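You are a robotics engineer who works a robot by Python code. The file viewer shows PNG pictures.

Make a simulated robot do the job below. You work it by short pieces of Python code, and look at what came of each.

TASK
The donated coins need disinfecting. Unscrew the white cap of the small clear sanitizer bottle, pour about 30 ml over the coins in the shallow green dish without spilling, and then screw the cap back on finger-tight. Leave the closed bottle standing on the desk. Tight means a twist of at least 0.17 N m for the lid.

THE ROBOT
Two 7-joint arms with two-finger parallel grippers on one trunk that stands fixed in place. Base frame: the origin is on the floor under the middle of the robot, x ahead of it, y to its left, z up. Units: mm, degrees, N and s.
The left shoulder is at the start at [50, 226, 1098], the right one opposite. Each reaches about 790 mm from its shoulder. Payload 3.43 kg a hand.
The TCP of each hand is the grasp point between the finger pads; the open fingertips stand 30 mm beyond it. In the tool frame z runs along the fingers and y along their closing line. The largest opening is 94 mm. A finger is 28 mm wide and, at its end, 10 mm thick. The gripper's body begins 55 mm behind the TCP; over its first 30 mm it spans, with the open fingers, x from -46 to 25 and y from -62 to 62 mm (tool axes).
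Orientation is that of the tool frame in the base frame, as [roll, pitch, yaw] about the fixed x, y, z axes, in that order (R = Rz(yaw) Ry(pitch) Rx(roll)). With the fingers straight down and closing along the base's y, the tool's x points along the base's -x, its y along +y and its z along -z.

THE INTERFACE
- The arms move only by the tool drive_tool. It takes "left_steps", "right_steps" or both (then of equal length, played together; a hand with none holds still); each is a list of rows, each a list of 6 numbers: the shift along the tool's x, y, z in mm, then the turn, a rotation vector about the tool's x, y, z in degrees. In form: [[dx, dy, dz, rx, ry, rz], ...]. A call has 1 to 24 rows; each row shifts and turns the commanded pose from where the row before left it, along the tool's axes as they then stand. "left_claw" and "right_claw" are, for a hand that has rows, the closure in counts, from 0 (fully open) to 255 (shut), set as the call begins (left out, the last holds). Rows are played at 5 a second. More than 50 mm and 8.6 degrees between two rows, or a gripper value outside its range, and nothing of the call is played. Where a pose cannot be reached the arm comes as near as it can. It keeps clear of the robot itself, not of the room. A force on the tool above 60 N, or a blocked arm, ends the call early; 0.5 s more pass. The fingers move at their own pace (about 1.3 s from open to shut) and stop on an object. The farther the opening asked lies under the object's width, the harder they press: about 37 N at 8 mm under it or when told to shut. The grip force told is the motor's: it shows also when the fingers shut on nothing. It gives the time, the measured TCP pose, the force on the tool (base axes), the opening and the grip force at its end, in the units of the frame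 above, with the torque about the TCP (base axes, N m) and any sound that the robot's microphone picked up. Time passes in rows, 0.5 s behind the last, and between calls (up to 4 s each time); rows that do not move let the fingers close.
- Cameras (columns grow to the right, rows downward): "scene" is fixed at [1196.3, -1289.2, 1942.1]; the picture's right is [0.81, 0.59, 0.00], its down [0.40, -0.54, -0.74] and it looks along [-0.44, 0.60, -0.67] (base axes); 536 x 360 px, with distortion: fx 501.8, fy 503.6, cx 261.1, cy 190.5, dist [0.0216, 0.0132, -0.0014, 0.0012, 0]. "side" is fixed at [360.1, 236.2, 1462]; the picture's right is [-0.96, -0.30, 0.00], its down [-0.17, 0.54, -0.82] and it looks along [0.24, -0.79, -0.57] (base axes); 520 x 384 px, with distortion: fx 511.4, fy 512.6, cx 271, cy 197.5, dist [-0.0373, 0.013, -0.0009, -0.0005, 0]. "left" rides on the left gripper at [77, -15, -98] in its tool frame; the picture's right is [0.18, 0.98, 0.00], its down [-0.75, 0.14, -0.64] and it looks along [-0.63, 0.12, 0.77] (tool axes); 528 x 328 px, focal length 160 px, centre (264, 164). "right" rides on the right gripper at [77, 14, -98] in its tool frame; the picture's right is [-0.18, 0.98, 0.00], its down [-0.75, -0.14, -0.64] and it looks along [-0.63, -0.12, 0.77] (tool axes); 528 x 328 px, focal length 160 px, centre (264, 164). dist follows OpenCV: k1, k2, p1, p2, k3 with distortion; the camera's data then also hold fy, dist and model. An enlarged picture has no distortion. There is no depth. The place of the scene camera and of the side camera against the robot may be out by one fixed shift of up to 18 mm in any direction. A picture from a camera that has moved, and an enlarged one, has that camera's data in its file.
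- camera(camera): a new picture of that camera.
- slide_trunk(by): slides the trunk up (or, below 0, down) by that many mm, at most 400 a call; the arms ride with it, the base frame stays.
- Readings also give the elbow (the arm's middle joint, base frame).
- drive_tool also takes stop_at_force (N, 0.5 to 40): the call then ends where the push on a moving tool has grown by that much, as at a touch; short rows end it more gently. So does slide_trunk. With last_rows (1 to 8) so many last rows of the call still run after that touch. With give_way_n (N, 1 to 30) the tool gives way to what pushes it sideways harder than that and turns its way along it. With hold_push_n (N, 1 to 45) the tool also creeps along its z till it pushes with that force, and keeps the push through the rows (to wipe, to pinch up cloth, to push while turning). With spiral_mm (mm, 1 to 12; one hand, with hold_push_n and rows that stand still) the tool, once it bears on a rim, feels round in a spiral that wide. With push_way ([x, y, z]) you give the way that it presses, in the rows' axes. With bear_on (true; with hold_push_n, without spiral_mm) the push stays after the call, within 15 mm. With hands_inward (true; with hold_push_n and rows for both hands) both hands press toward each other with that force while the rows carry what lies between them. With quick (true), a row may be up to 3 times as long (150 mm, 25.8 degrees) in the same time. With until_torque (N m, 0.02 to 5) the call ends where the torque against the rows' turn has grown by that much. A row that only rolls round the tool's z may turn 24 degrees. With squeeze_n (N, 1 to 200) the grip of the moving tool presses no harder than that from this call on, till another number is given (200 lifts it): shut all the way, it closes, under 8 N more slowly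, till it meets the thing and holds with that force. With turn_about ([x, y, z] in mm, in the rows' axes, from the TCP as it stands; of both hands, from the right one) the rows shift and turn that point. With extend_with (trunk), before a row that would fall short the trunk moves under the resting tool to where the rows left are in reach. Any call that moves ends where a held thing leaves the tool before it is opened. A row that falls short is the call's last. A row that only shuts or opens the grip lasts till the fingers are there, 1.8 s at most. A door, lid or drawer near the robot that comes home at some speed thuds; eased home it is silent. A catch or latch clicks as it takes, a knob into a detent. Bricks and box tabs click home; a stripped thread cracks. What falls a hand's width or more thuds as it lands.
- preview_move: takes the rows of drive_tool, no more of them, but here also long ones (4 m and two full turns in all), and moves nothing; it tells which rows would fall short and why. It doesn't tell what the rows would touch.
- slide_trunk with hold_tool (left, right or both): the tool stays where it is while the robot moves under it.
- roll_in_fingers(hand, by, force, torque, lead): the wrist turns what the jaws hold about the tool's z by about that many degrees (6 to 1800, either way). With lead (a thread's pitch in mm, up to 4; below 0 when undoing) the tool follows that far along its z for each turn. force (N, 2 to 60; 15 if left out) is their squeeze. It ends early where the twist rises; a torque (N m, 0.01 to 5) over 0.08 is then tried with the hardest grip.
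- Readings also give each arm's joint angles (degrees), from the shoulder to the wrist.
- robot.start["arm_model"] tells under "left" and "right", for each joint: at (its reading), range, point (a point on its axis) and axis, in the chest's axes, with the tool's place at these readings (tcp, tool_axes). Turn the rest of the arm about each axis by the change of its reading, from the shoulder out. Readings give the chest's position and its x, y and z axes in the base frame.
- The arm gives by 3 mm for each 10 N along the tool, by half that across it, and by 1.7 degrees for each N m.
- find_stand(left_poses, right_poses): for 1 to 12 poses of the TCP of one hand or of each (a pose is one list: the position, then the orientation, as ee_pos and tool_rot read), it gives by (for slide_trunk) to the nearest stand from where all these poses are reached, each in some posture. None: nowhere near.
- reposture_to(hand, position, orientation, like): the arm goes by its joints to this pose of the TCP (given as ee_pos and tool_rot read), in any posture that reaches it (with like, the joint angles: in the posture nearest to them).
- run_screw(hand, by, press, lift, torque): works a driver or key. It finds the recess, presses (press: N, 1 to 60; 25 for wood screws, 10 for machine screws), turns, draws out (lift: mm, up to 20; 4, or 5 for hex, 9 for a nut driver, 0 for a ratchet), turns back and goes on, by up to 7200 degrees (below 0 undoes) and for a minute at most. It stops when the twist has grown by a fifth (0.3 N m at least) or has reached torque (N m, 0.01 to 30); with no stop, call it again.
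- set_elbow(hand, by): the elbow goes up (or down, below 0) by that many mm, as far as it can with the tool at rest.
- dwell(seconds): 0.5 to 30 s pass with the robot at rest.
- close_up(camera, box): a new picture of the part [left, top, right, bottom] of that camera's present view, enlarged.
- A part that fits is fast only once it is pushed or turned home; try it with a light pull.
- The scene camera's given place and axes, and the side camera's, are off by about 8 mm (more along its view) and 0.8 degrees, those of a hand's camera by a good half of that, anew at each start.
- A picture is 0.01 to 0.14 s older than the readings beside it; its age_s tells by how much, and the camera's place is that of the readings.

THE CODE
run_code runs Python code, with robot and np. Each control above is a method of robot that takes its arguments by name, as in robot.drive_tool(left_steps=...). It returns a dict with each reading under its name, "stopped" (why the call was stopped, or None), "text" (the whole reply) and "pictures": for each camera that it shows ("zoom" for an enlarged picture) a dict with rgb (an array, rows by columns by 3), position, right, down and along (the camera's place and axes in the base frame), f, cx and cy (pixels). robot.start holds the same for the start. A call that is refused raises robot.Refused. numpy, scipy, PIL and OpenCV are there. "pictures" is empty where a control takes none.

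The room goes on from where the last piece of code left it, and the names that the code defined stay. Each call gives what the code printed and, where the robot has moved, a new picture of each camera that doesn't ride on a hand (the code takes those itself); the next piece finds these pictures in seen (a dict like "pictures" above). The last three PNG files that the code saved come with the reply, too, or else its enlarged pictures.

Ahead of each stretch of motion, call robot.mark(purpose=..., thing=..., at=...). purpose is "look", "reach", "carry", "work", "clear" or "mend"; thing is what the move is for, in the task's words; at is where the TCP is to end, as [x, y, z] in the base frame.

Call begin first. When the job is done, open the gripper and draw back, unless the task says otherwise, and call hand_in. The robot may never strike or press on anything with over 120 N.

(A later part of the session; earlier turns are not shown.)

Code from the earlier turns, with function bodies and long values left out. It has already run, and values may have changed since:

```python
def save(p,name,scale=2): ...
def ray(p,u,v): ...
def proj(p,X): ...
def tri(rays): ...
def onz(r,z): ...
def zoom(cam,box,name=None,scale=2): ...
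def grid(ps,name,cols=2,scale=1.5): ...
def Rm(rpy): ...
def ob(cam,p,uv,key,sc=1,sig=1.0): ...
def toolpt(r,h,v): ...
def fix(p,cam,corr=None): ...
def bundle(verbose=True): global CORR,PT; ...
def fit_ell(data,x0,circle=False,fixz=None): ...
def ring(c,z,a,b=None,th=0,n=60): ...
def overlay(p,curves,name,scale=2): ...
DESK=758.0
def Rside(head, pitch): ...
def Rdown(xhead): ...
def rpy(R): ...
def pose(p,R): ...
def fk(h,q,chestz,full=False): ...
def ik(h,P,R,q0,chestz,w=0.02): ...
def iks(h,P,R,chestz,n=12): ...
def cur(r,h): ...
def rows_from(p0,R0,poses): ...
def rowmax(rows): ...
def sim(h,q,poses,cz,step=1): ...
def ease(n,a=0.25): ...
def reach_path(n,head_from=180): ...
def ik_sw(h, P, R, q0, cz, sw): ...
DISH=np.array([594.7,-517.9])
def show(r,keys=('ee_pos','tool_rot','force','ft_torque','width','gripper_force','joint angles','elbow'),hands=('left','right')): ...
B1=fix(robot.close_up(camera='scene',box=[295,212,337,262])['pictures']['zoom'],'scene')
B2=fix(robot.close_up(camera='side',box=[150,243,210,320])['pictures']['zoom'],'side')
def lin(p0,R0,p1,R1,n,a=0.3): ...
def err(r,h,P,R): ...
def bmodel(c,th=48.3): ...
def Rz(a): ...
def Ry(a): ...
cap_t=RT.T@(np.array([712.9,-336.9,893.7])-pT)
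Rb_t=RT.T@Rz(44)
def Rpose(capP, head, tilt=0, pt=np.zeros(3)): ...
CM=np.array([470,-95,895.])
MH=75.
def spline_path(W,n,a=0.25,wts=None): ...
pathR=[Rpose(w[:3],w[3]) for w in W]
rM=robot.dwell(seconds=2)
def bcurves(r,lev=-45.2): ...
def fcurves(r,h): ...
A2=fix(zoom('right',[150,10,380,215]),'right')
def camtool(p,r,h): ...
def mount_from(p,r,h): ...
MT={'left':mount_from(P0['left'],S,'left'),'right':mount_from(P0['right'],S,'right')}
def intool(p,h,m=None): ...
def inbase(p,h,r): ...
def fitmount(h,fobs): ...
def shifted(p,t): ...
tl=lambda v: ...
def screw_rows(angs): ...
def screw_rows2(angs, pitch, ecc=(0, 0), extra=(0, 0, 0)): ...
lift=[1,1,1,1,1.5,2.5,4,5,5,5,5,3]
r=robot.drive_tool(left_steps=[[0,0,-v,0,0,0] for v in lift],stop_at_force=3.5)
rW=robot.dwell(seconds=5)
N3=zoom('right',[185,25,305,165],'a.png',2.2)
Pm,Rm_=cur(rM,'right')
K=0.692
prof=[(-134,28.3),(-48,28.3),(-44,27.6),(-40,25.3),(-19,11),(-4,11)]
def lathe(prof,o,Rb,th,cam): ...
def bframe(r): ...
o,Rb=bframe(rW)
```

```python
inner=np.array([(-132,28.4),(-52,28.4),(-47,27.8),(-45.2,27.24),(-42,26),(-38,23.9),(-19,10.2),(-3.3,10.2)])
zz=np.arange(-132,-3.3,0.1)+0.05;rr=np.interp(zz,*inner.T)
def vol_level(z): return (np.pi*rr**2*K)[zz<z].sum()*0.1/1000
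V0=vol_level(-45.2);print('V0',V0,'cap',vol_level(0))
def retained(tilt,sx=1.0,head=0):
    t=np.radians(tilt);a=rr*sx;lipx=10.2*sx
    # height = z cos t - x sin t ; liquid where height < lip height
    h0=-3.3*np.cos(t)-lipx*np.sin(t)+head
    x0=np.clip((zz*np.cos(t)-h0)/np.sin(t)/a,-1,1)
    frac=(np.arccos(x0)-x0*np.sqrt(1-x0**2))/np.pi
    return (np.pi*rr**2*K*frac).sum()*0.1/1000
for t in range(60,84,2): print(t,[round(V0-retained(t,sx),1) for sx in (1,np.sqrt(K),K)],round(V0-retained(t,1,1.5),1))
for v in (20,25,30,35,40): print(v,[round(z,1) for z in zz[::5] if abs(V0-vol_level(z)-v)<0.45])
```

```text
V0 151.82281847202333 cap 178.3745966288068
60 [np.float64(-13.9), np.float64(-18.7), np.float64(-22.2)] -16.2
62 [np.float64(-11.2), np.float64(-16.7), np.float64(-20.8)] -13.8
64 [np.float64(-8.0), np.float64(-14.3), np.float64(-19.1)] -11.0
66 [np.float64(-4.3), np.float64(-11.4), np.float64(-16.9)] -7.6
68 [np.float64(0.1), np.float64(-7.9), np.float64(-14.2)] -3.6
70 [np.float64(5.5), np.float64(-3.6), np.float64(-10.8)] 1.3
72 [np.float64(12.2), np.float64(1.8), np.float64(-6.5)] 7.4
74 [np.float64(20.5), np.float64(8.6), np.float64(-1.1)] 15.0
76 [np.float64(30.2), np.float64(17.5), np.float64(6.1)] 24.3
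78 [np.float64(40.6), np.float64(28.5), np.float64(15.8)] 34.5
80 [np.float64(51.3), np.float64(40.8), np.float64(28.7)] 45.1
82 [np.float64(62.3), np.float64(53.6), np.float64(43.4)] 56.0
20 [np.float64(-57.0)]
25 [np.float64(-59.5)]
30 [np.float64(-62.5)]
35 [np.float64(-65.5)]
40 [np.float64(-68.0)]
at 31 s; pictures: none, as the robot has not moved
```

```python
LIP=np.array([10.2,0.7,-3.3])
cmdR=pathR[-1]
lipM=CM+Rz(MH)@LIP
UL=np.array([np.cos(np.radians(-64.4)),np.sin(np.radians(-64.4))]);US=np.array([-UL[1],UL[0]])
PH=14.
def lipz(t):
    t=np.radians(t);return DESK+11+19.5*np.sin(t)+132.2*np.cos(t)
def pourpose(t,s,u=-4,dz=0): return Rpose([*(DISH+UL*s+US*u),lipz(t)+dz],PH,t,LIP)
outer=np.concatenate([ring([0,0],z,r_,r_*K,4,24) for z,r_ in [(-135.7,29),(-110,29.7),(-90,29.7),(-70,29.7),(-50,29.7),(-20,14),(-3.3,11.5)]])
def lowest(P,R):
    X=P+(cap_t+outer@Rb_t.T)@R.T
    d=X[:,:2]-DISH;ind=(abs(d@UL)<88)&(abs(d@US)<63)
    return (X[:,2]-np.where(ind,771,758)).min()
st=DISH+UL*(-30)+US*(-4)
WP=[[*lipM,MH,0],[492,-150,898,69,0],[528,-290,932,50,2],[566,-430,922,24,24],[*(st+[-2,8]),886,PH+1,47],[*st,lipz(60),PH,60]]
W=spline_path(WP,24,0.22,[70,150,170,120,75])
path1=[Rpose(w[:3],w[3],w[4],LIP) for w in W]
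rows1=rows_from(*cmdR,path1);print(rowmax(rows1))
for w,(P,R) in zip(W,path1): print(w.round(0),P.round(0),round(lowest(P,R),1))
print(robot.preview_move(right_steps=rows1)['text'])
test=[path1[i] for i in (5,9,12,15,18,21,23)]+[pourpose(70,-30),pourpose(76,25),pourpose(80,25)]
print(robot.preview_move(right_steps=rows_from(*cmdR,test))['text'])
q=sim('right',rW['right_joint angles'],test,975)
print([round(lowest(*pourpose(t,0)),1) for t in (60,68,72,76,80)])
```

```text
(np.float64(31.5), np.float64(7.1))
[473. -88. 892.  75.   0.] [ 468. -111.  821.] 1.4
[476. -96. 892.  74.   0.] [ 471. -120.  822.] 2.0
[ 480. -110.  893.   73.    0.] [ 474. -133.  823.] 3.0
[ 486. -129.  895.   71.    0.] [ 480. -152.  825.] 5.0
[ 493. -154.  899.   69.    0.] [ 486. -177.  828.] 8.1
[ 501. -183.  905.   65.    0.] [ 492. -206.  835.] 14.8
[ 509. -213.  915.   61.    0.] [ 498. -235.  844.] 24.1
[ 516. -242.  924.   57.    1.] [ 504. -264.  854.] 33.2
[ 523. -271.  930.   53.    2.] [ 509. -293.  861.] 39.6
[ 530. -299.  932.   49.    2.] [ 514. -320.  863.] 40.9
[ 538. -327.  931.   44.    5.] [ 518. -349.  863.] 39.8
[ 546. -355.  930.   38.    8.] [ 521. -378.  864.] 38.2
[ 554. -382.  928.   33.   13.] [ 522. -405.  865.] 36.7
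[ 561. -407.  925.   28.   18.] [ 522. -430.  866.] 35.8
[ 566. -428.  922.   24.   23.] [ 521. -450.  867.] 23.8
[ 569. -446.  917.   21.   29.] [ 519. -467.  867.] 21.2
[ 572. -463.  908.   18.   35.] [ 516. -483.  864.] 18.1
[ 575. -476.  897.   16.   41.] [ 513. -496.  860.] 27.3
[ 576. -485.  886.   15.   47.] [ 511. -504.  855.] 23.9
[ 577. -489.  875.   14.   52.] [ 510. -508.  850.] 20.4
[ 578. -491.  865.   14.   56.] [ 509. -510.  845.] 16.8
[ 578. -492.  858.   14.   58.] [ 508. -511.  841.] 14.0
[ 578. -493.  853.   14.   60.] [ 508. -512.  838.] 12.2
[ 578. -493.  852.   14.   60.] [ 508. -512.  838.] 11.6
every row is in reach
every row is in reach
0 [ 492. -206.  835.] [ 60.  71. -74. 102. -15.  33. -92.] 0.0 elbow [ 154. -507.  922.]
1 [ 514. -320.  863.] [ 62.  82. -72.  99. -14.  31. -87.] 0.0 elbow [ 107. -524.  952.]
2 [ 522. -405.  865.] [ 67.  87. -73.  97. -42.  28. -55.] 0.1 elbow [  83. -528.  968.]
3 [ 519. -467.  867.] [ 73.  87. -71.  93. -73.  44. -23.] 0.0 elbow [  86. -528.  971.]
4 [ 511. -504.  855.] [ 80.  80. -71.  83. -86.  67. -13.] 0.0 elbow [ 120. -522.  969.]
5 [ 508. -511.  841.] [ 83.  75. -73.  77. -90.  78. -13.] 0.0 elbow [ 148. -514.  969.]
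6 [ 508. -512.  838.] [ 83.  74. -73.  75. -90.  80. -13.] 0.0 elbow [ 154. -512.  969.]
7 [ 506. -512.  831.] [ 86.  68. -75.  68. -93.  90. -14.] 0.0 elbow [ 184. -499.  971.]
8 [ 530. -562.  826.] [ 90.  54. -79.  38. -97.  94. -30.] 0.0 elbow [ 243. -461.  980.]
9 [ 531. -562.  823.] [ 91.  50. -80.  31. -99.  96. -33.] 0.0 elbow [ 261. -445.  983.]
[np.float64(11.6), np.float64(11.6), np.float64(11.7), np.float64(11.7), np.float64(11.7)]
at 31 s; pictures: scene, side
```

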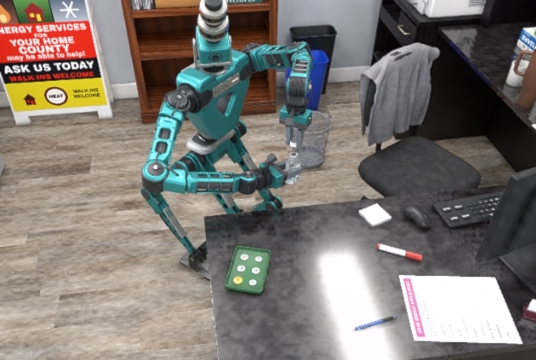

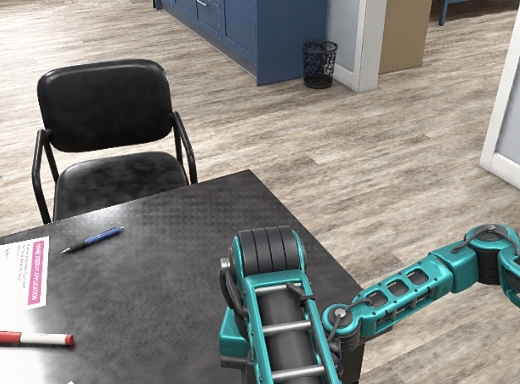

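```python
robot.mark(purpose='carry',thing='small clear sanitizer bottle',at=[float(v) for v in path1[-1][0]])
r=robot.drive_tool(right_steps=rows1);cmdR=path1[-1]
def extra(r): print([l for l in r['text'].split('\n') if not l.startswith(('left_','right_','chest','trunk'))])
def tiltof(r):
    o,Rb=bframe(r);return round(float(np.degrees(np.arccos(Rb[2,2]))),2),(o+Rb@LIP).round(1)
show(r,keys=('ee_pos','tool_rot','force','width','joint angles'),hands=['right']);extra(r);print(err(r,'right',*cmdR),tiltof(r))
r7=r
def pourpics(r):
    a=zoom('scene',[200,222,300,300],'a.png');b=zoom('side',[230,205,350,300],'b.png');c=zoom('right',[130,0,400,170],'c.png');return a,b,c
PP=pourpics(r)
```

```text
t 36.3 stopped None chest [0.3, -0.3, 977.9]
  right {'ee_pos': [505.9, -513.6, 837.0], 'tool_rot': [180.0, -20.1, 13.8], 'force': [0.7, 1.1, -3.1], 'width': 40.3, 'joint angles': [79.8, 73.7, -69.2, 75.3, -91.1, 80.3, -13.2]}
['clock: 36.3', "right joints allow a turn about the tool's z of: [180.0, -160.0]"]
(array([-1.8, -1.8, -0.6]), array([0.25, 0.06, 0.19])) (60.0, array([ 576.3, -494.2,  851.4]))
at 37 s; pictures: scene, side, a.png, b.png, c.png
```

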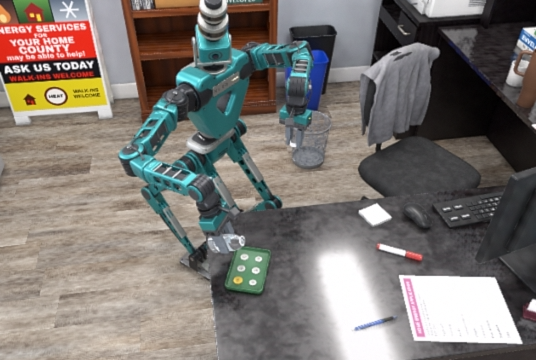

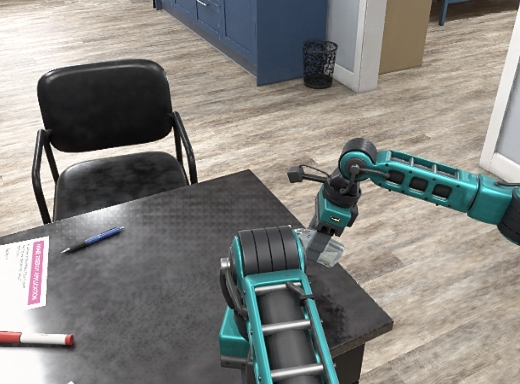

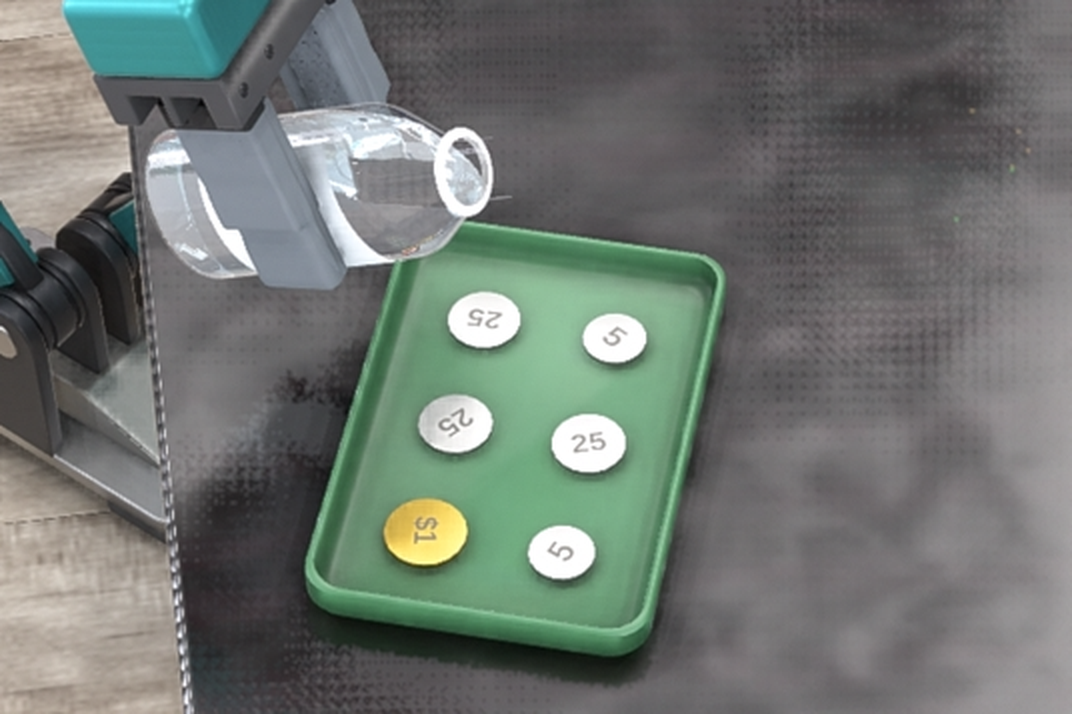

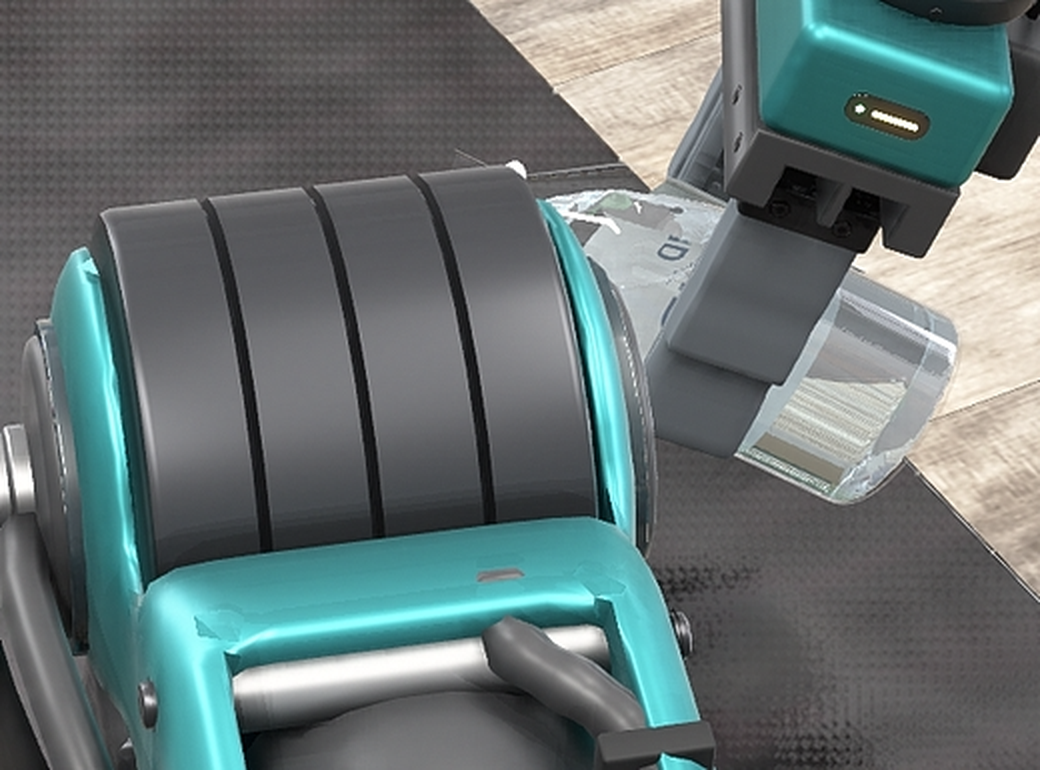

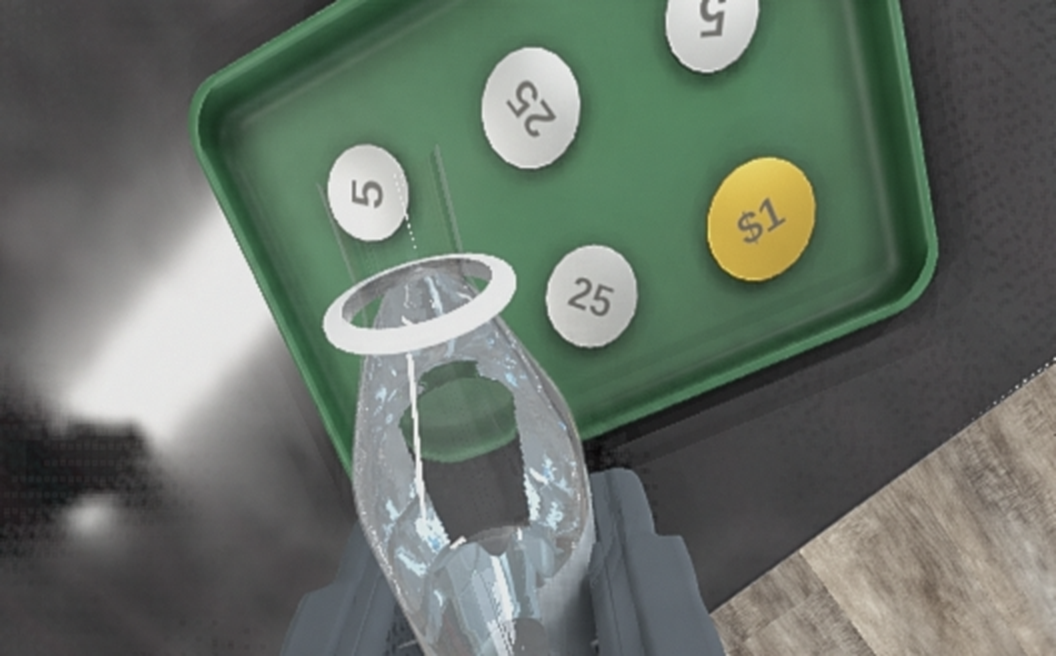

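```python
def vol_plane(tilt,h0):
    t=np.radians(tilt);x0=np.clip((zz*np.cos(t)-h0)/np.sin(t)/rr,-1,1)
    return (np.pi*rr**2*K*(np.arccos(x0)-x0*np.sqrt(1-x0**2))/np.pi).sum()*0.1/1000
from scipy.optimize import brentq
def surf(r,V):
    o,Rb=bframe(r);tilt=np.degrees(np.arccos(Rb[2,2]));t=np.radians(tilt)
    h0=brentq(lambda h:vol_plane(tilt,h)-V,-100,30)
    x=(zz*np.cos(t)-h0)/np.sin(t);m=abs(x)<rr
    y=K*np.sqrt(rr[m]**2-x[m]**2)
    c=np.concatenate([np.stack([x[m],y,zz[m]],1),np.stack([x[m],-y,zz[m]],1)[::-1]])
    return o+c@Rz(4).T@Rb.T, h0-(-3.3*np.cos(t)-10.2*np.sin(t))
def ov(r,PP,Vs):
    o,Rb=bframe(r);lip=o+Rb@LIP
    cs=[surf(r,V)[0] for V in Vs]+[np.array([lip,[lip[0],lip[1],762]])]+[o+ring([0,0],-20,14)@Rb.T]
    print([round(surf(r,V)[1],2) for V in Vs])
    overlay(fix(PP[0],'scene'),cs,'a.png');overlay(inbase(PP[2],'right',r),cs,'c.png')
PP=(zoom('scene',[200,225,262,280]),None,zoom('right',[170,30,340,210]))
ov(r7,PP,[V0]);save(PP[2],'b.png')
```

```text
[np.float64(-7.41)]
at 37 s; pictures: a.png, c.png, b.png
```

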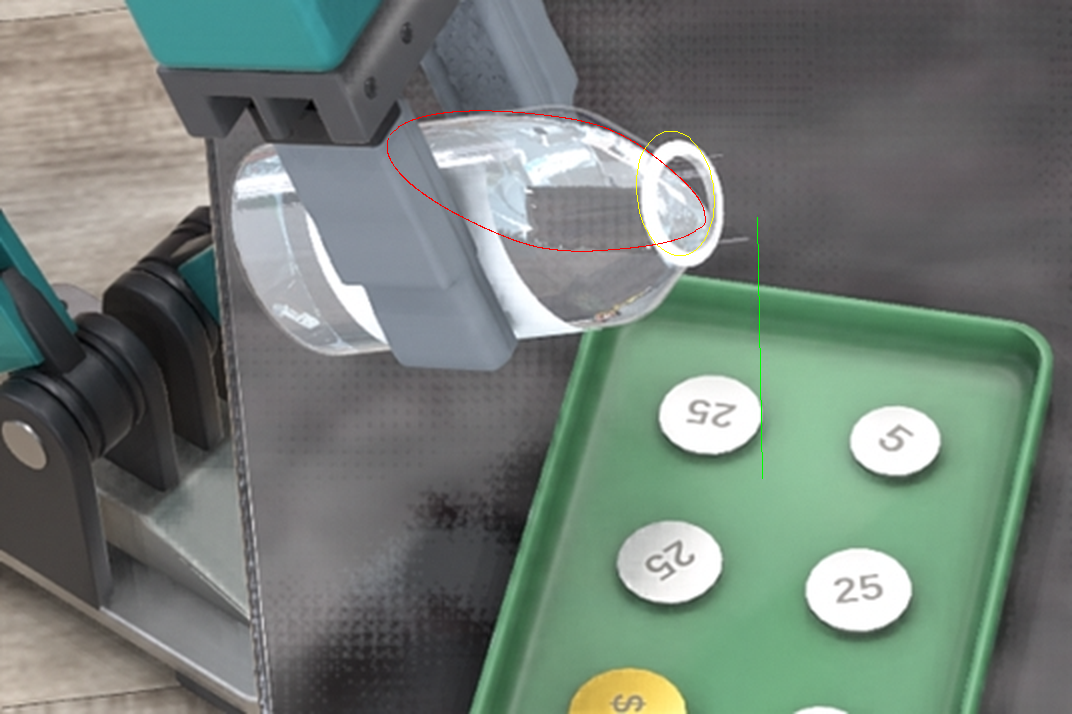

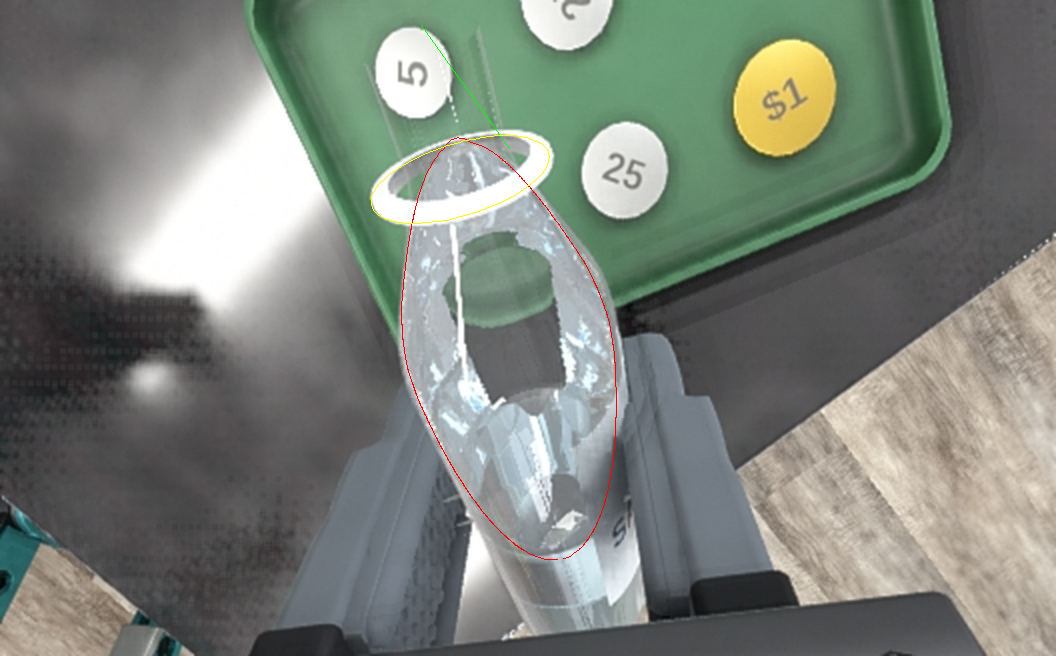

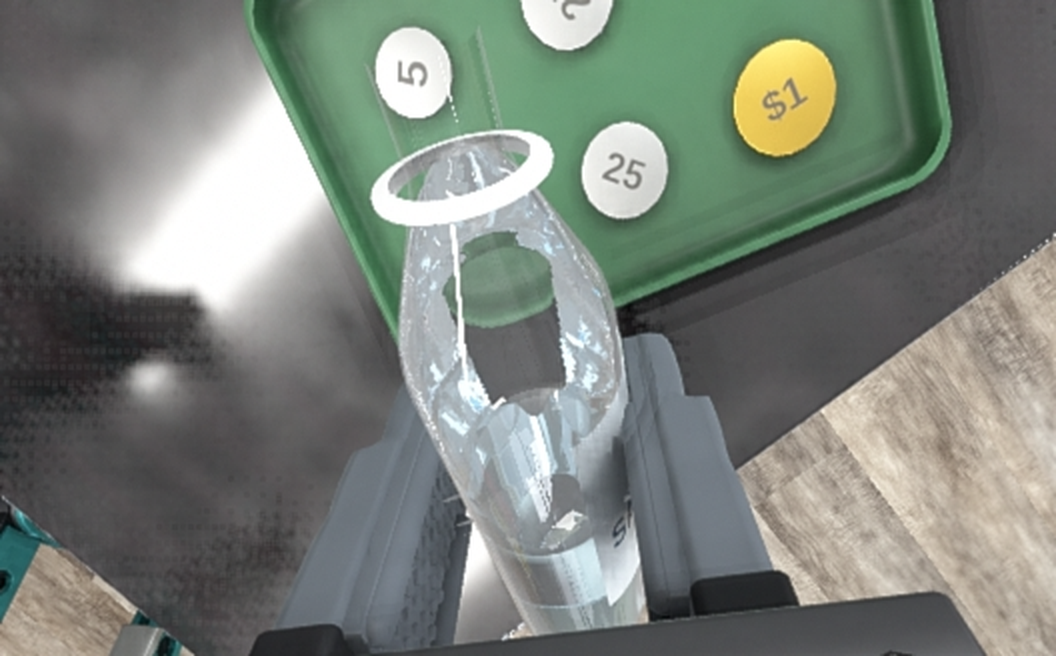

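```python
def pour_to(t0,s0,t1,s1,n,hold=0,a=0.3,u0=-4,u1=-4):
    global cmdR
    path=[pourpose(t0+(t1-t0)*k,s0+(s1-s0)*k,u0+(u1-u0)*k) for k in ease(n,a)]
    robot.mark(purpose='work',thing='sanitizer over the coins in the shallow green dish',at=[float(v) for v in path[-1][0]])
    r=robot.drive_tool(right_steps=rows_from(*cmdR,path)+[[0]*6]*hold);cmdR=path[-1]
    show(r,keys=('ee_pos','force','mean force','width'),hands=['right']);extra(r);print(tiltof(r));return r
r8=pour_to(60,-30,71,-30,10,hold=3,u1=0)
PP=(zoom('scene',[205,230,280,298]),None,zoom('right',[170,30,340,230]))
ov(r8,PP,[V0,V0-8]);save(PP[2],'b.png')
```

```text
t 39.7 stopped None chest [0.2, -0.3, 978.0]
  right {'ee_pos': [510.4, -511.2, 829.4], 'force': [0.0, 0.5, -3.6], 'mean force': [-0.2, 0.25, -3.29], 'width': 40.3}
['clock: 39.7', "right joints allow a turn about the tool's z of: [180.0, -150.0]"]
(71.1, array([ 582.1, -491.4,  829.5]))
[np.float64(3.08), np.float64(0.33)]
at 40 s; pictures: scene, side, a.png, c.png, b.png
```

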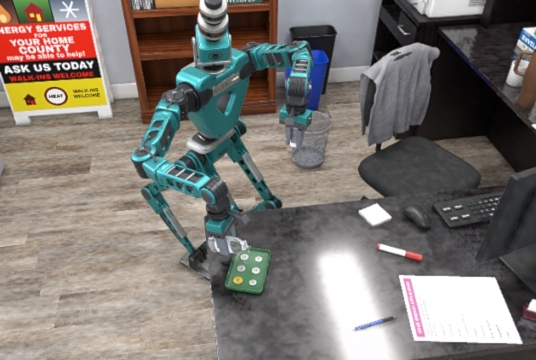

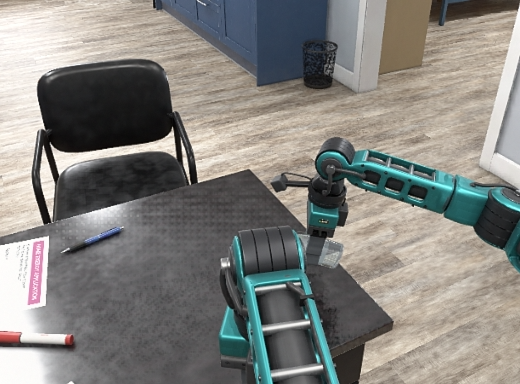

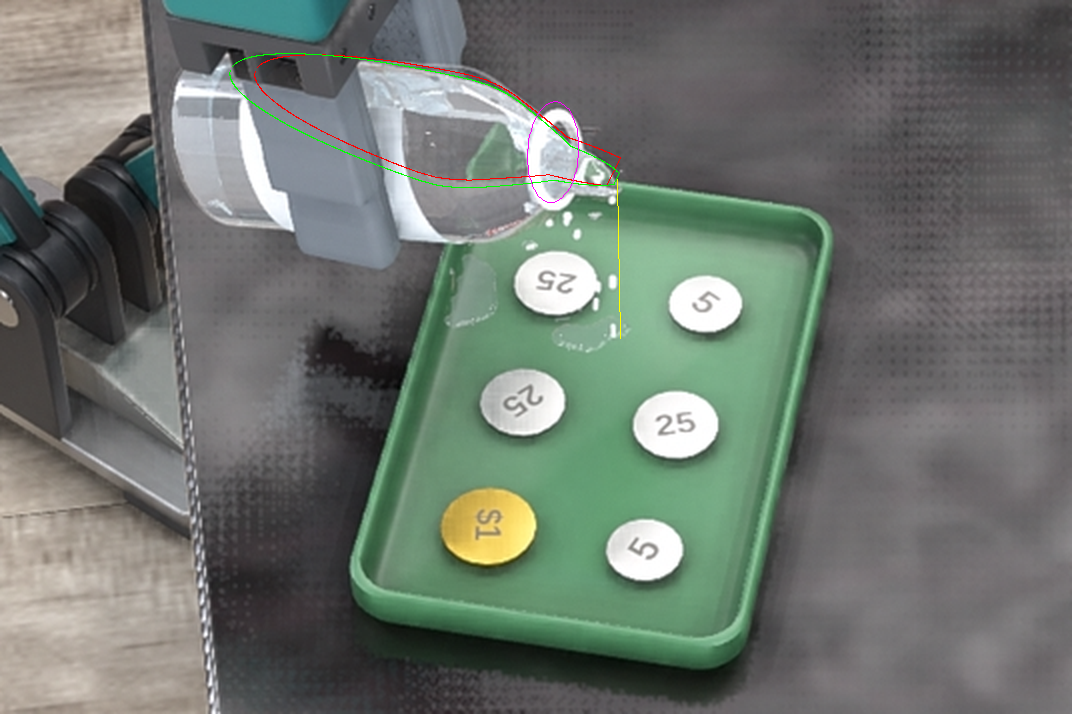

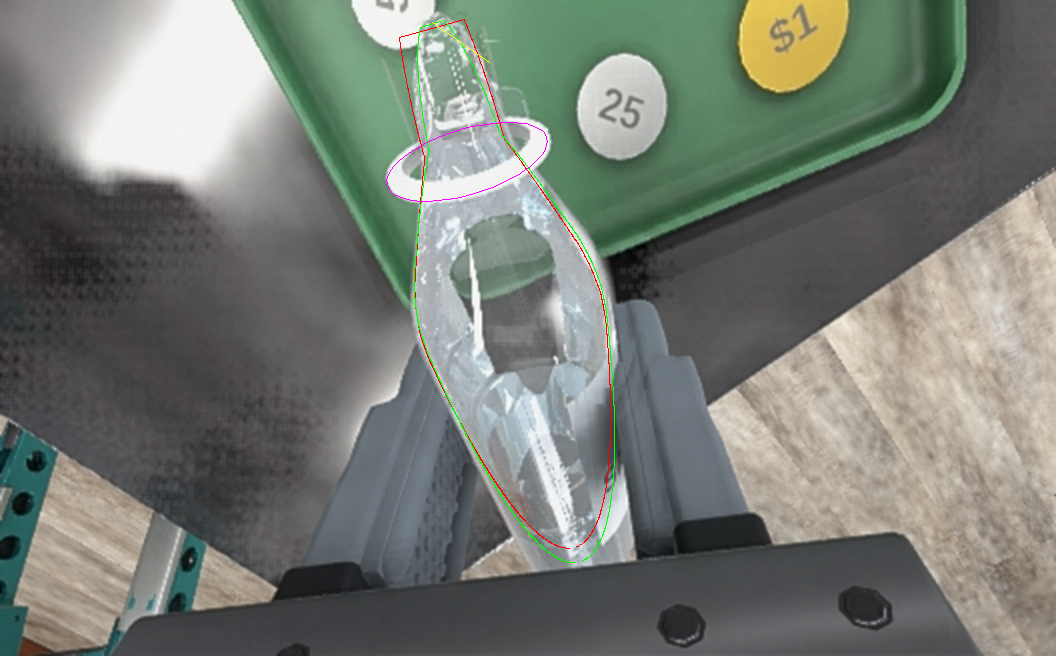

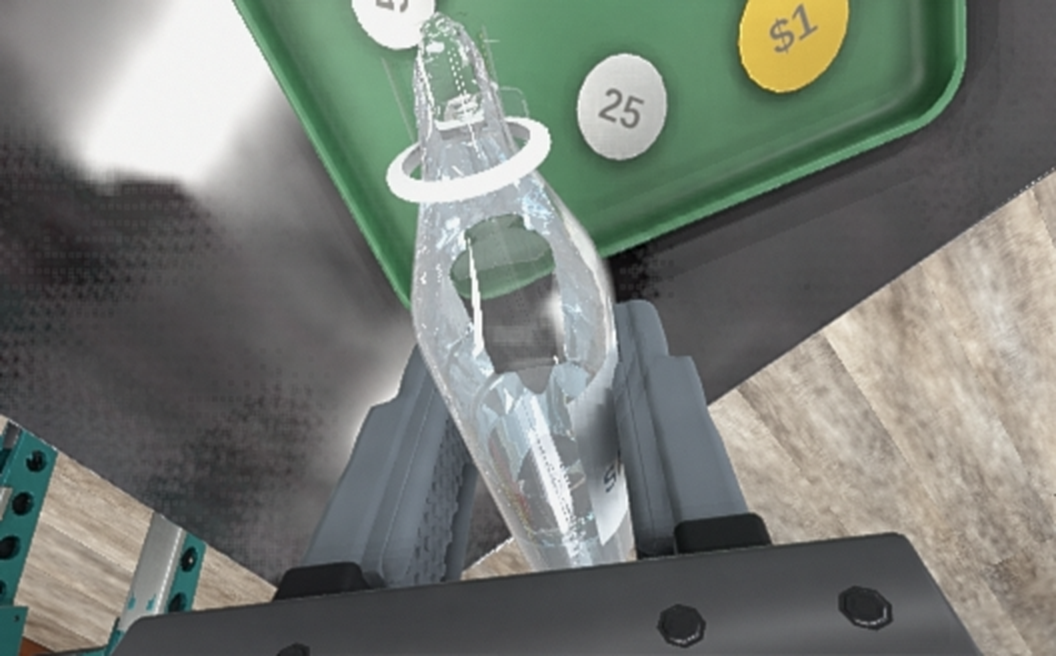

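```python
Q1=zoom('scene',[212,236,258,272],'a.png')
Q2=zoom('right',[225,150,325,210]);overlay(inbase(Q2,'right',r8),[surf(r8,V)[0] for V in (V0,V0-4,V0-8)],'b.png')
Q3=zoom('side',[295,222,355,275]);overlay(fix(Q3,'side'),[surf(r8,V)[0] for V in (V0,V0-8)],'c.png')
print(robot.camera(camera='scene')['text'])
```

```text
taken
at 45 s; pictures: a.png, b.png, c.png
```

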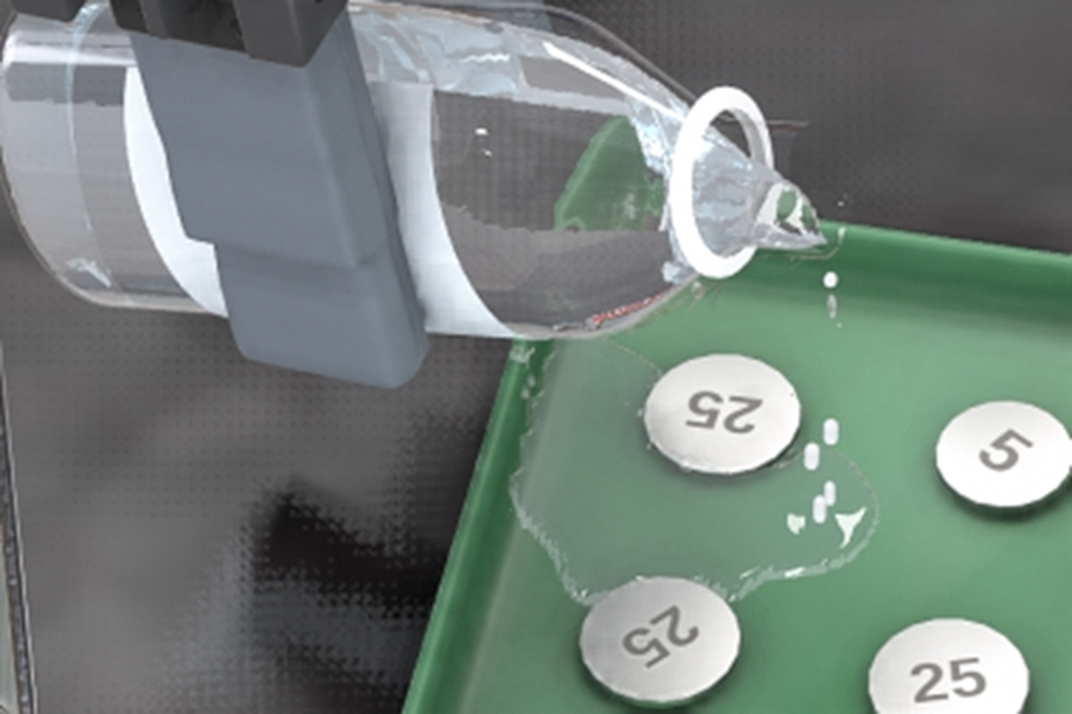

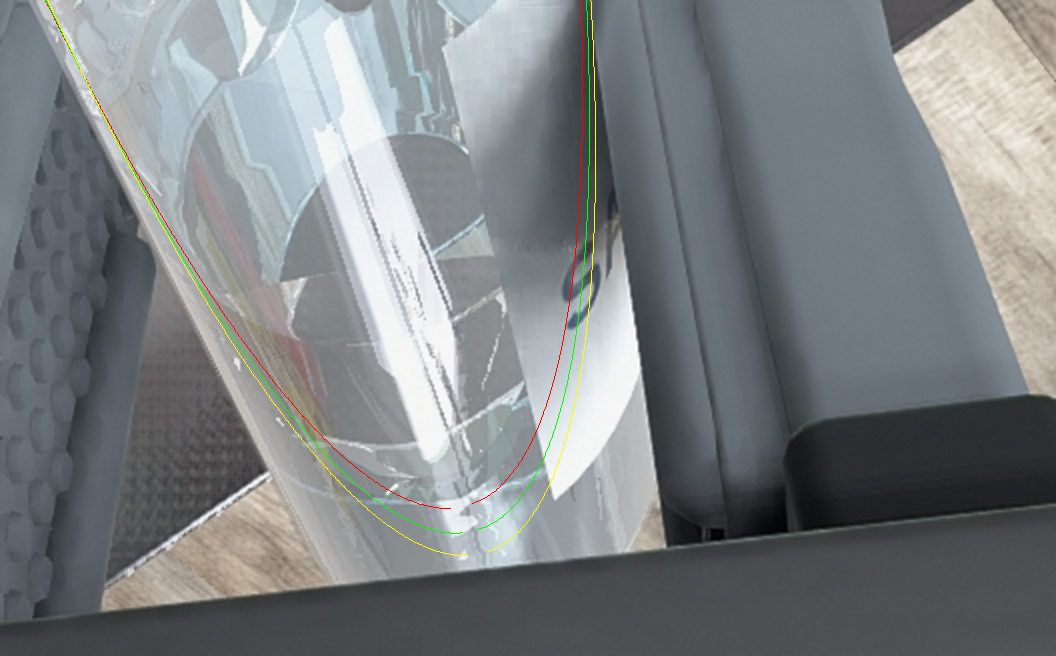

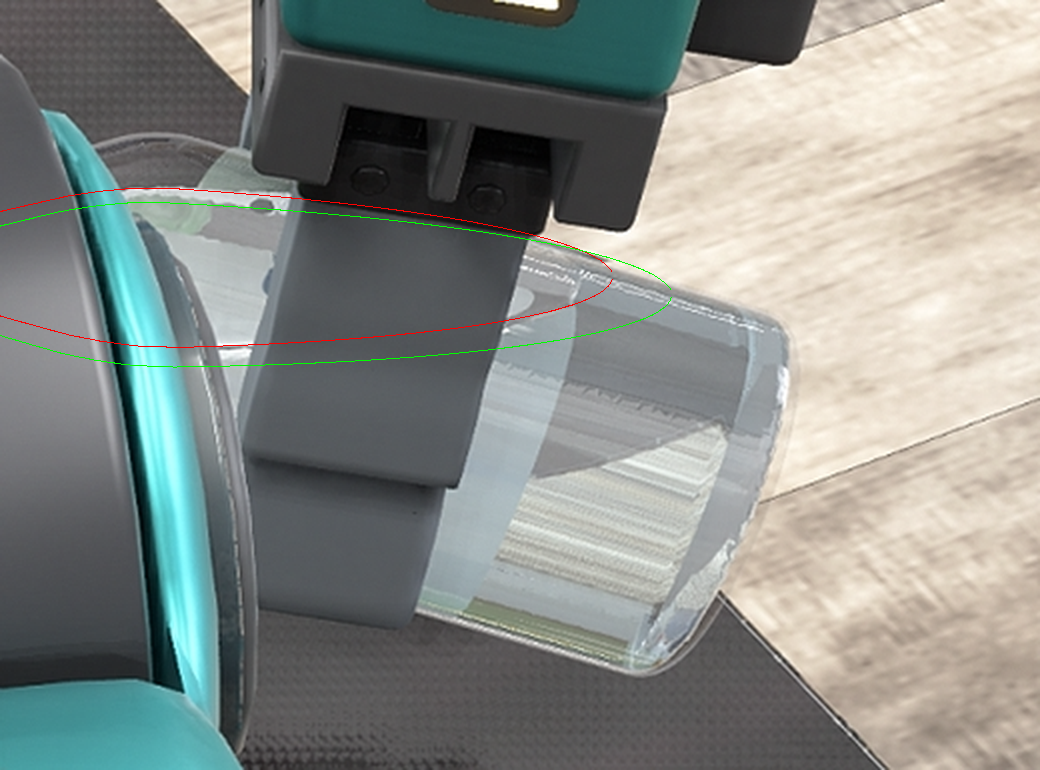

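```python
def ppose(t,s,u,head,dz=0): return Rpose([*(DISH+UL*s+US*u),lipz(t)+dz],head,t,LIP)
n=11;e=ease(n,0.3)
ku=np.minimum(1,np.array([.25,.6,.85,1]+[1]*(n-4)))
kt=np.concatenate([[0,0,0],ease(n-3,0.35)])
path=[ppose(71+6.5*kt[i],-30+33*e[i],0+12*ku[i]-5*e[i],14-39*e[i],2*e[i]) for i in range(n)]
rows=rows_from(*cmdR,path);cl=min(lowest(*p) for p in path);print(rowmax(rows),cl)
pv=robot.preview_move(right_steps=rows)['text'];print(pv)
if cl>6 and 'every row is in reach' in pv:
    robot.mark(purpose='work',thing='sanitizer over the coins in the shallow green dish',at=[float(v) for v in path[-1][0]])
    r9=robot.drive_tool(right_steps=rows);cmdR=path[-1]
    show(r9,keys=('ee_pos','force','joint angles'),hands=['right']);extra(r9);print(tiltof(r9))
    Q1=zoom('scene',[205,230,280,298],'a.png')
    Q2=zoom('right',[150,0,360,215]);overlay(inbase(Q2,'right',r9),[surf(r9,V)[0] for V in (V0-10,V0-30)],'b.png')
    Q3=zoom('side',[280,215,355,285]);overlay(fix(Q3,'side'),[surf(r9,V)[0] for V in (V0-10,V0-30)],'c.png')
```

```text
(np.float64(4.6), np.float64(5.2)) 5.589842933166437
every row is in reach
at 45 s; pictures: scene, side
```

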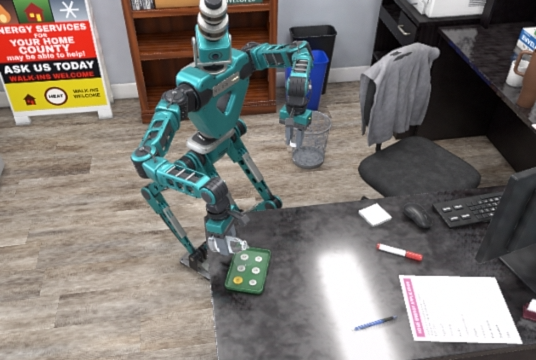

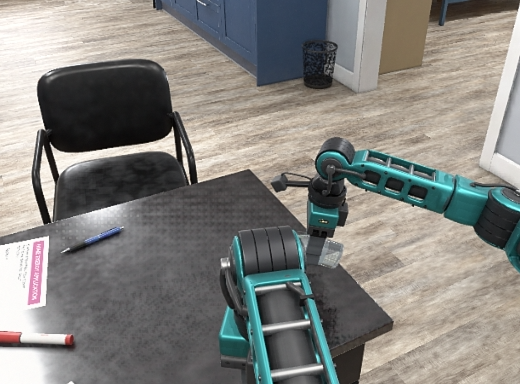

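```python
path=[ppose(71+6.5*kt[i],-30+33*e[i],0+12*ku[i]-5*e[i],14-39*e[i],6.5*e[i]) for i in range(n)]
rows=rows_from(*cmdR,path);cl=min(lowest(*p) for p in path);print(rowmax(rows),cl)
robot.mark(purpose='work',thing='sanitizer over the coins in the shallow green dish',at=[float(v) for v in path[-1][0]])
r9=robot.drive_tool(right_steps=rows);cmdR=path[-1]
show(r9,keys=('ee_pos','force','joint angles'),hands=['right']);extra(r9);print(tiltof(r9))
Q1=zoom('scene',[205,230,280,298],'a.png')
Q2=zoom('right',[150,0,360,215]);overlay(inbase(Q2,'right',r9),[surf(r9,V)[0] for V in (V0-10,V0-30)],'b.png')
Q3=zoom('side',[280,215,355,285]);overlay(fix(Q3,'side'),[surf(r9,V)[0] for V in (V0-10,V0-30)],'c.png')
```

```text
(np.float64(4.7), np.float64(5.2)) 9.809149073656954
t 47.2 stopped None chest [0.2, -0.3, 977.9]
  right {'ee_pos': [534.5, -488.9, 829.7], 'force': [-0.3, 0.0, -2.8], 'joint angles': [85.7, 55.7, -72.4, 57.2, -101.0, 98.4, 25.3]}
['clock: 47.2', "right joints allow a turn about the tool's z of: [150.0, -190.0]"]
(77.7, array([ 602.3, -518.4,  821.2]))
at 48 s; pictures: scene, side, a.png, b.png, c.png
```

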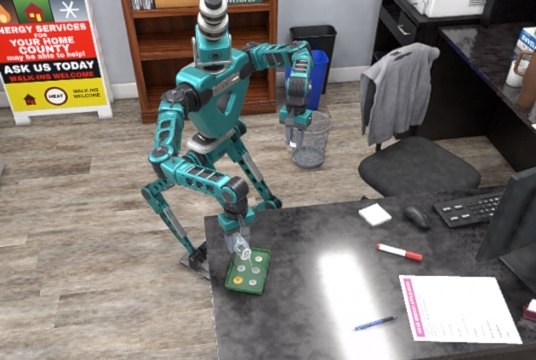

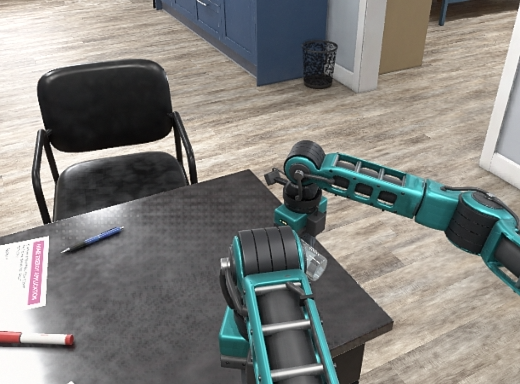

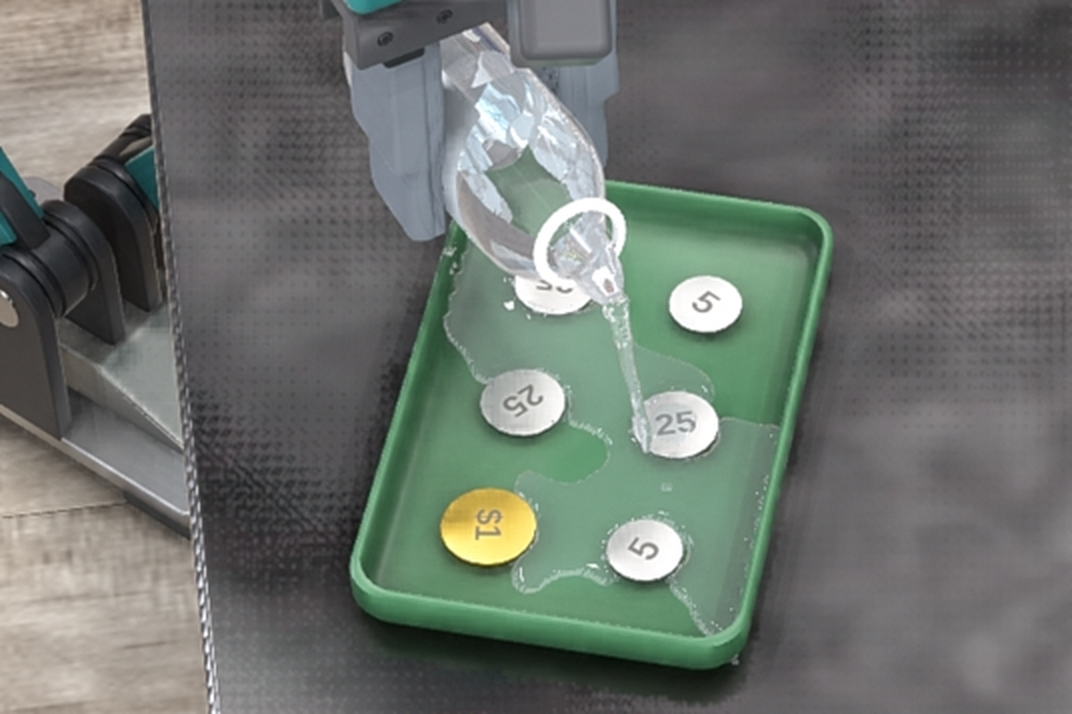

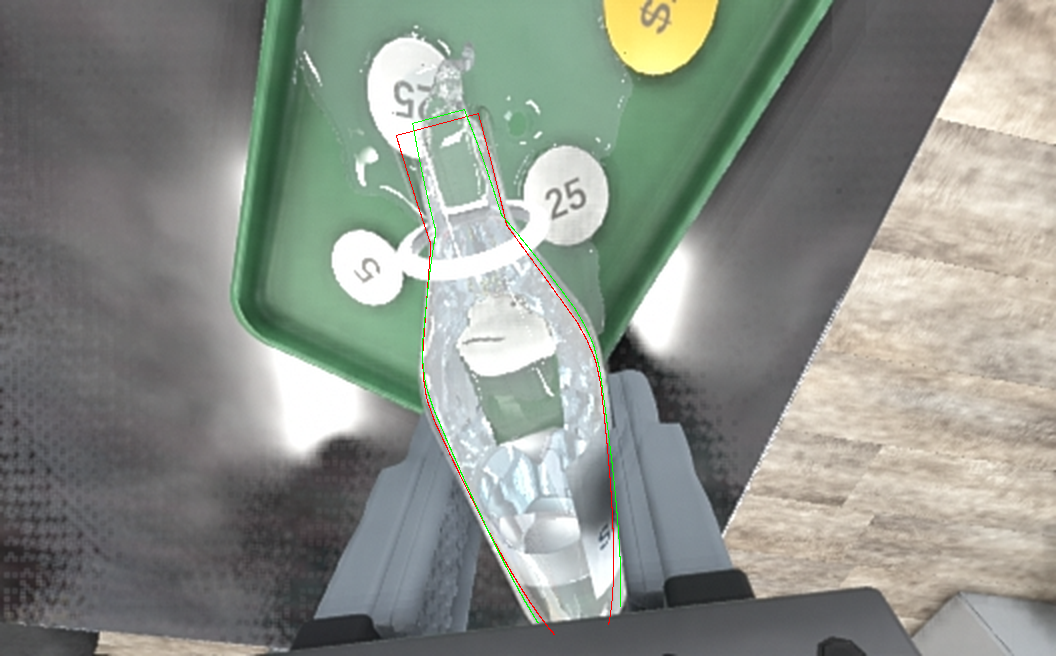

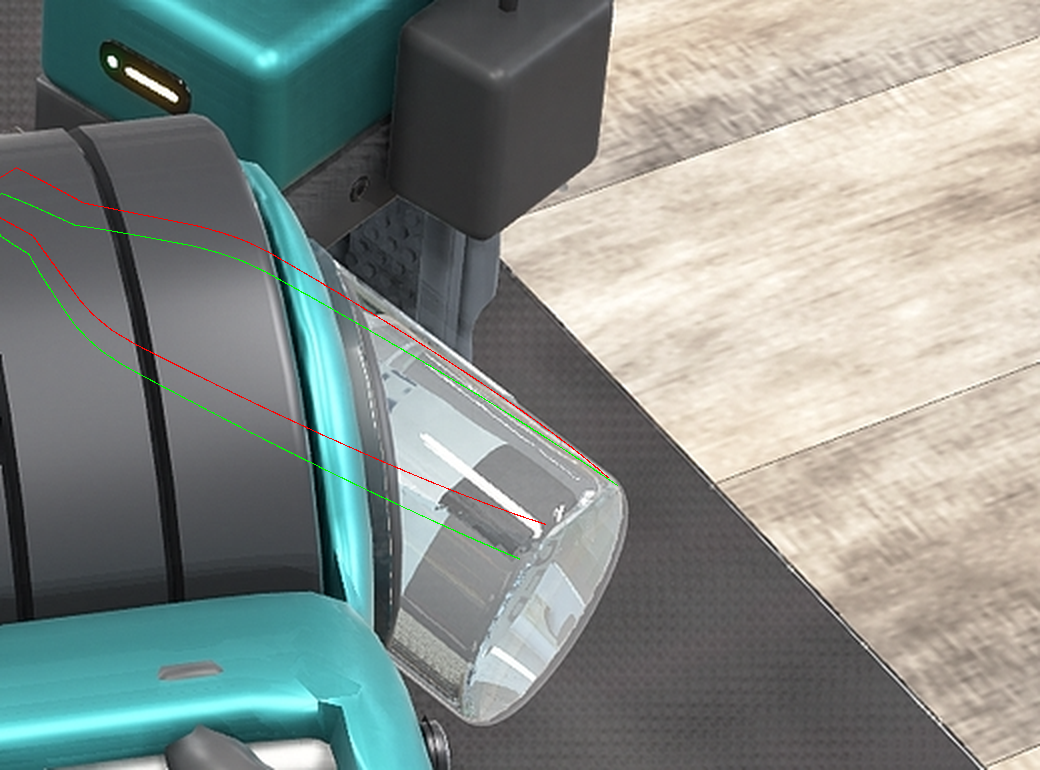

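```python
Q1=zoom('scene',[215,232,280,298],'a.png')
Q2=zoom('right',[205,20,285,100]);overlay(inbase(Q2,'right',r9),[surf(r9,V)[0] for V in (V0-20,V0-30,V0-36)],'b.png')
o,Rb=bframe(r9)
Q3=zoom('side',[295,243,337,287]);overlay(fix(Q3,'side'),[surf(r9,V)[0] for V in (V0-20,V0-30,V0-36)]+[o+ring([0,0],-133,29.5,29.5*K,4)@Rb.T],'c.png')
print([surf(r9,V)[1] for V in (V0-20,V0-30,V0-36)])
```

```text
[np.float64(4.730784385612913), np.float64(2.220453192936162), np.float64(0.7416111627102886)]
at 53 s; pictures: a.png, b.png, c.png
```

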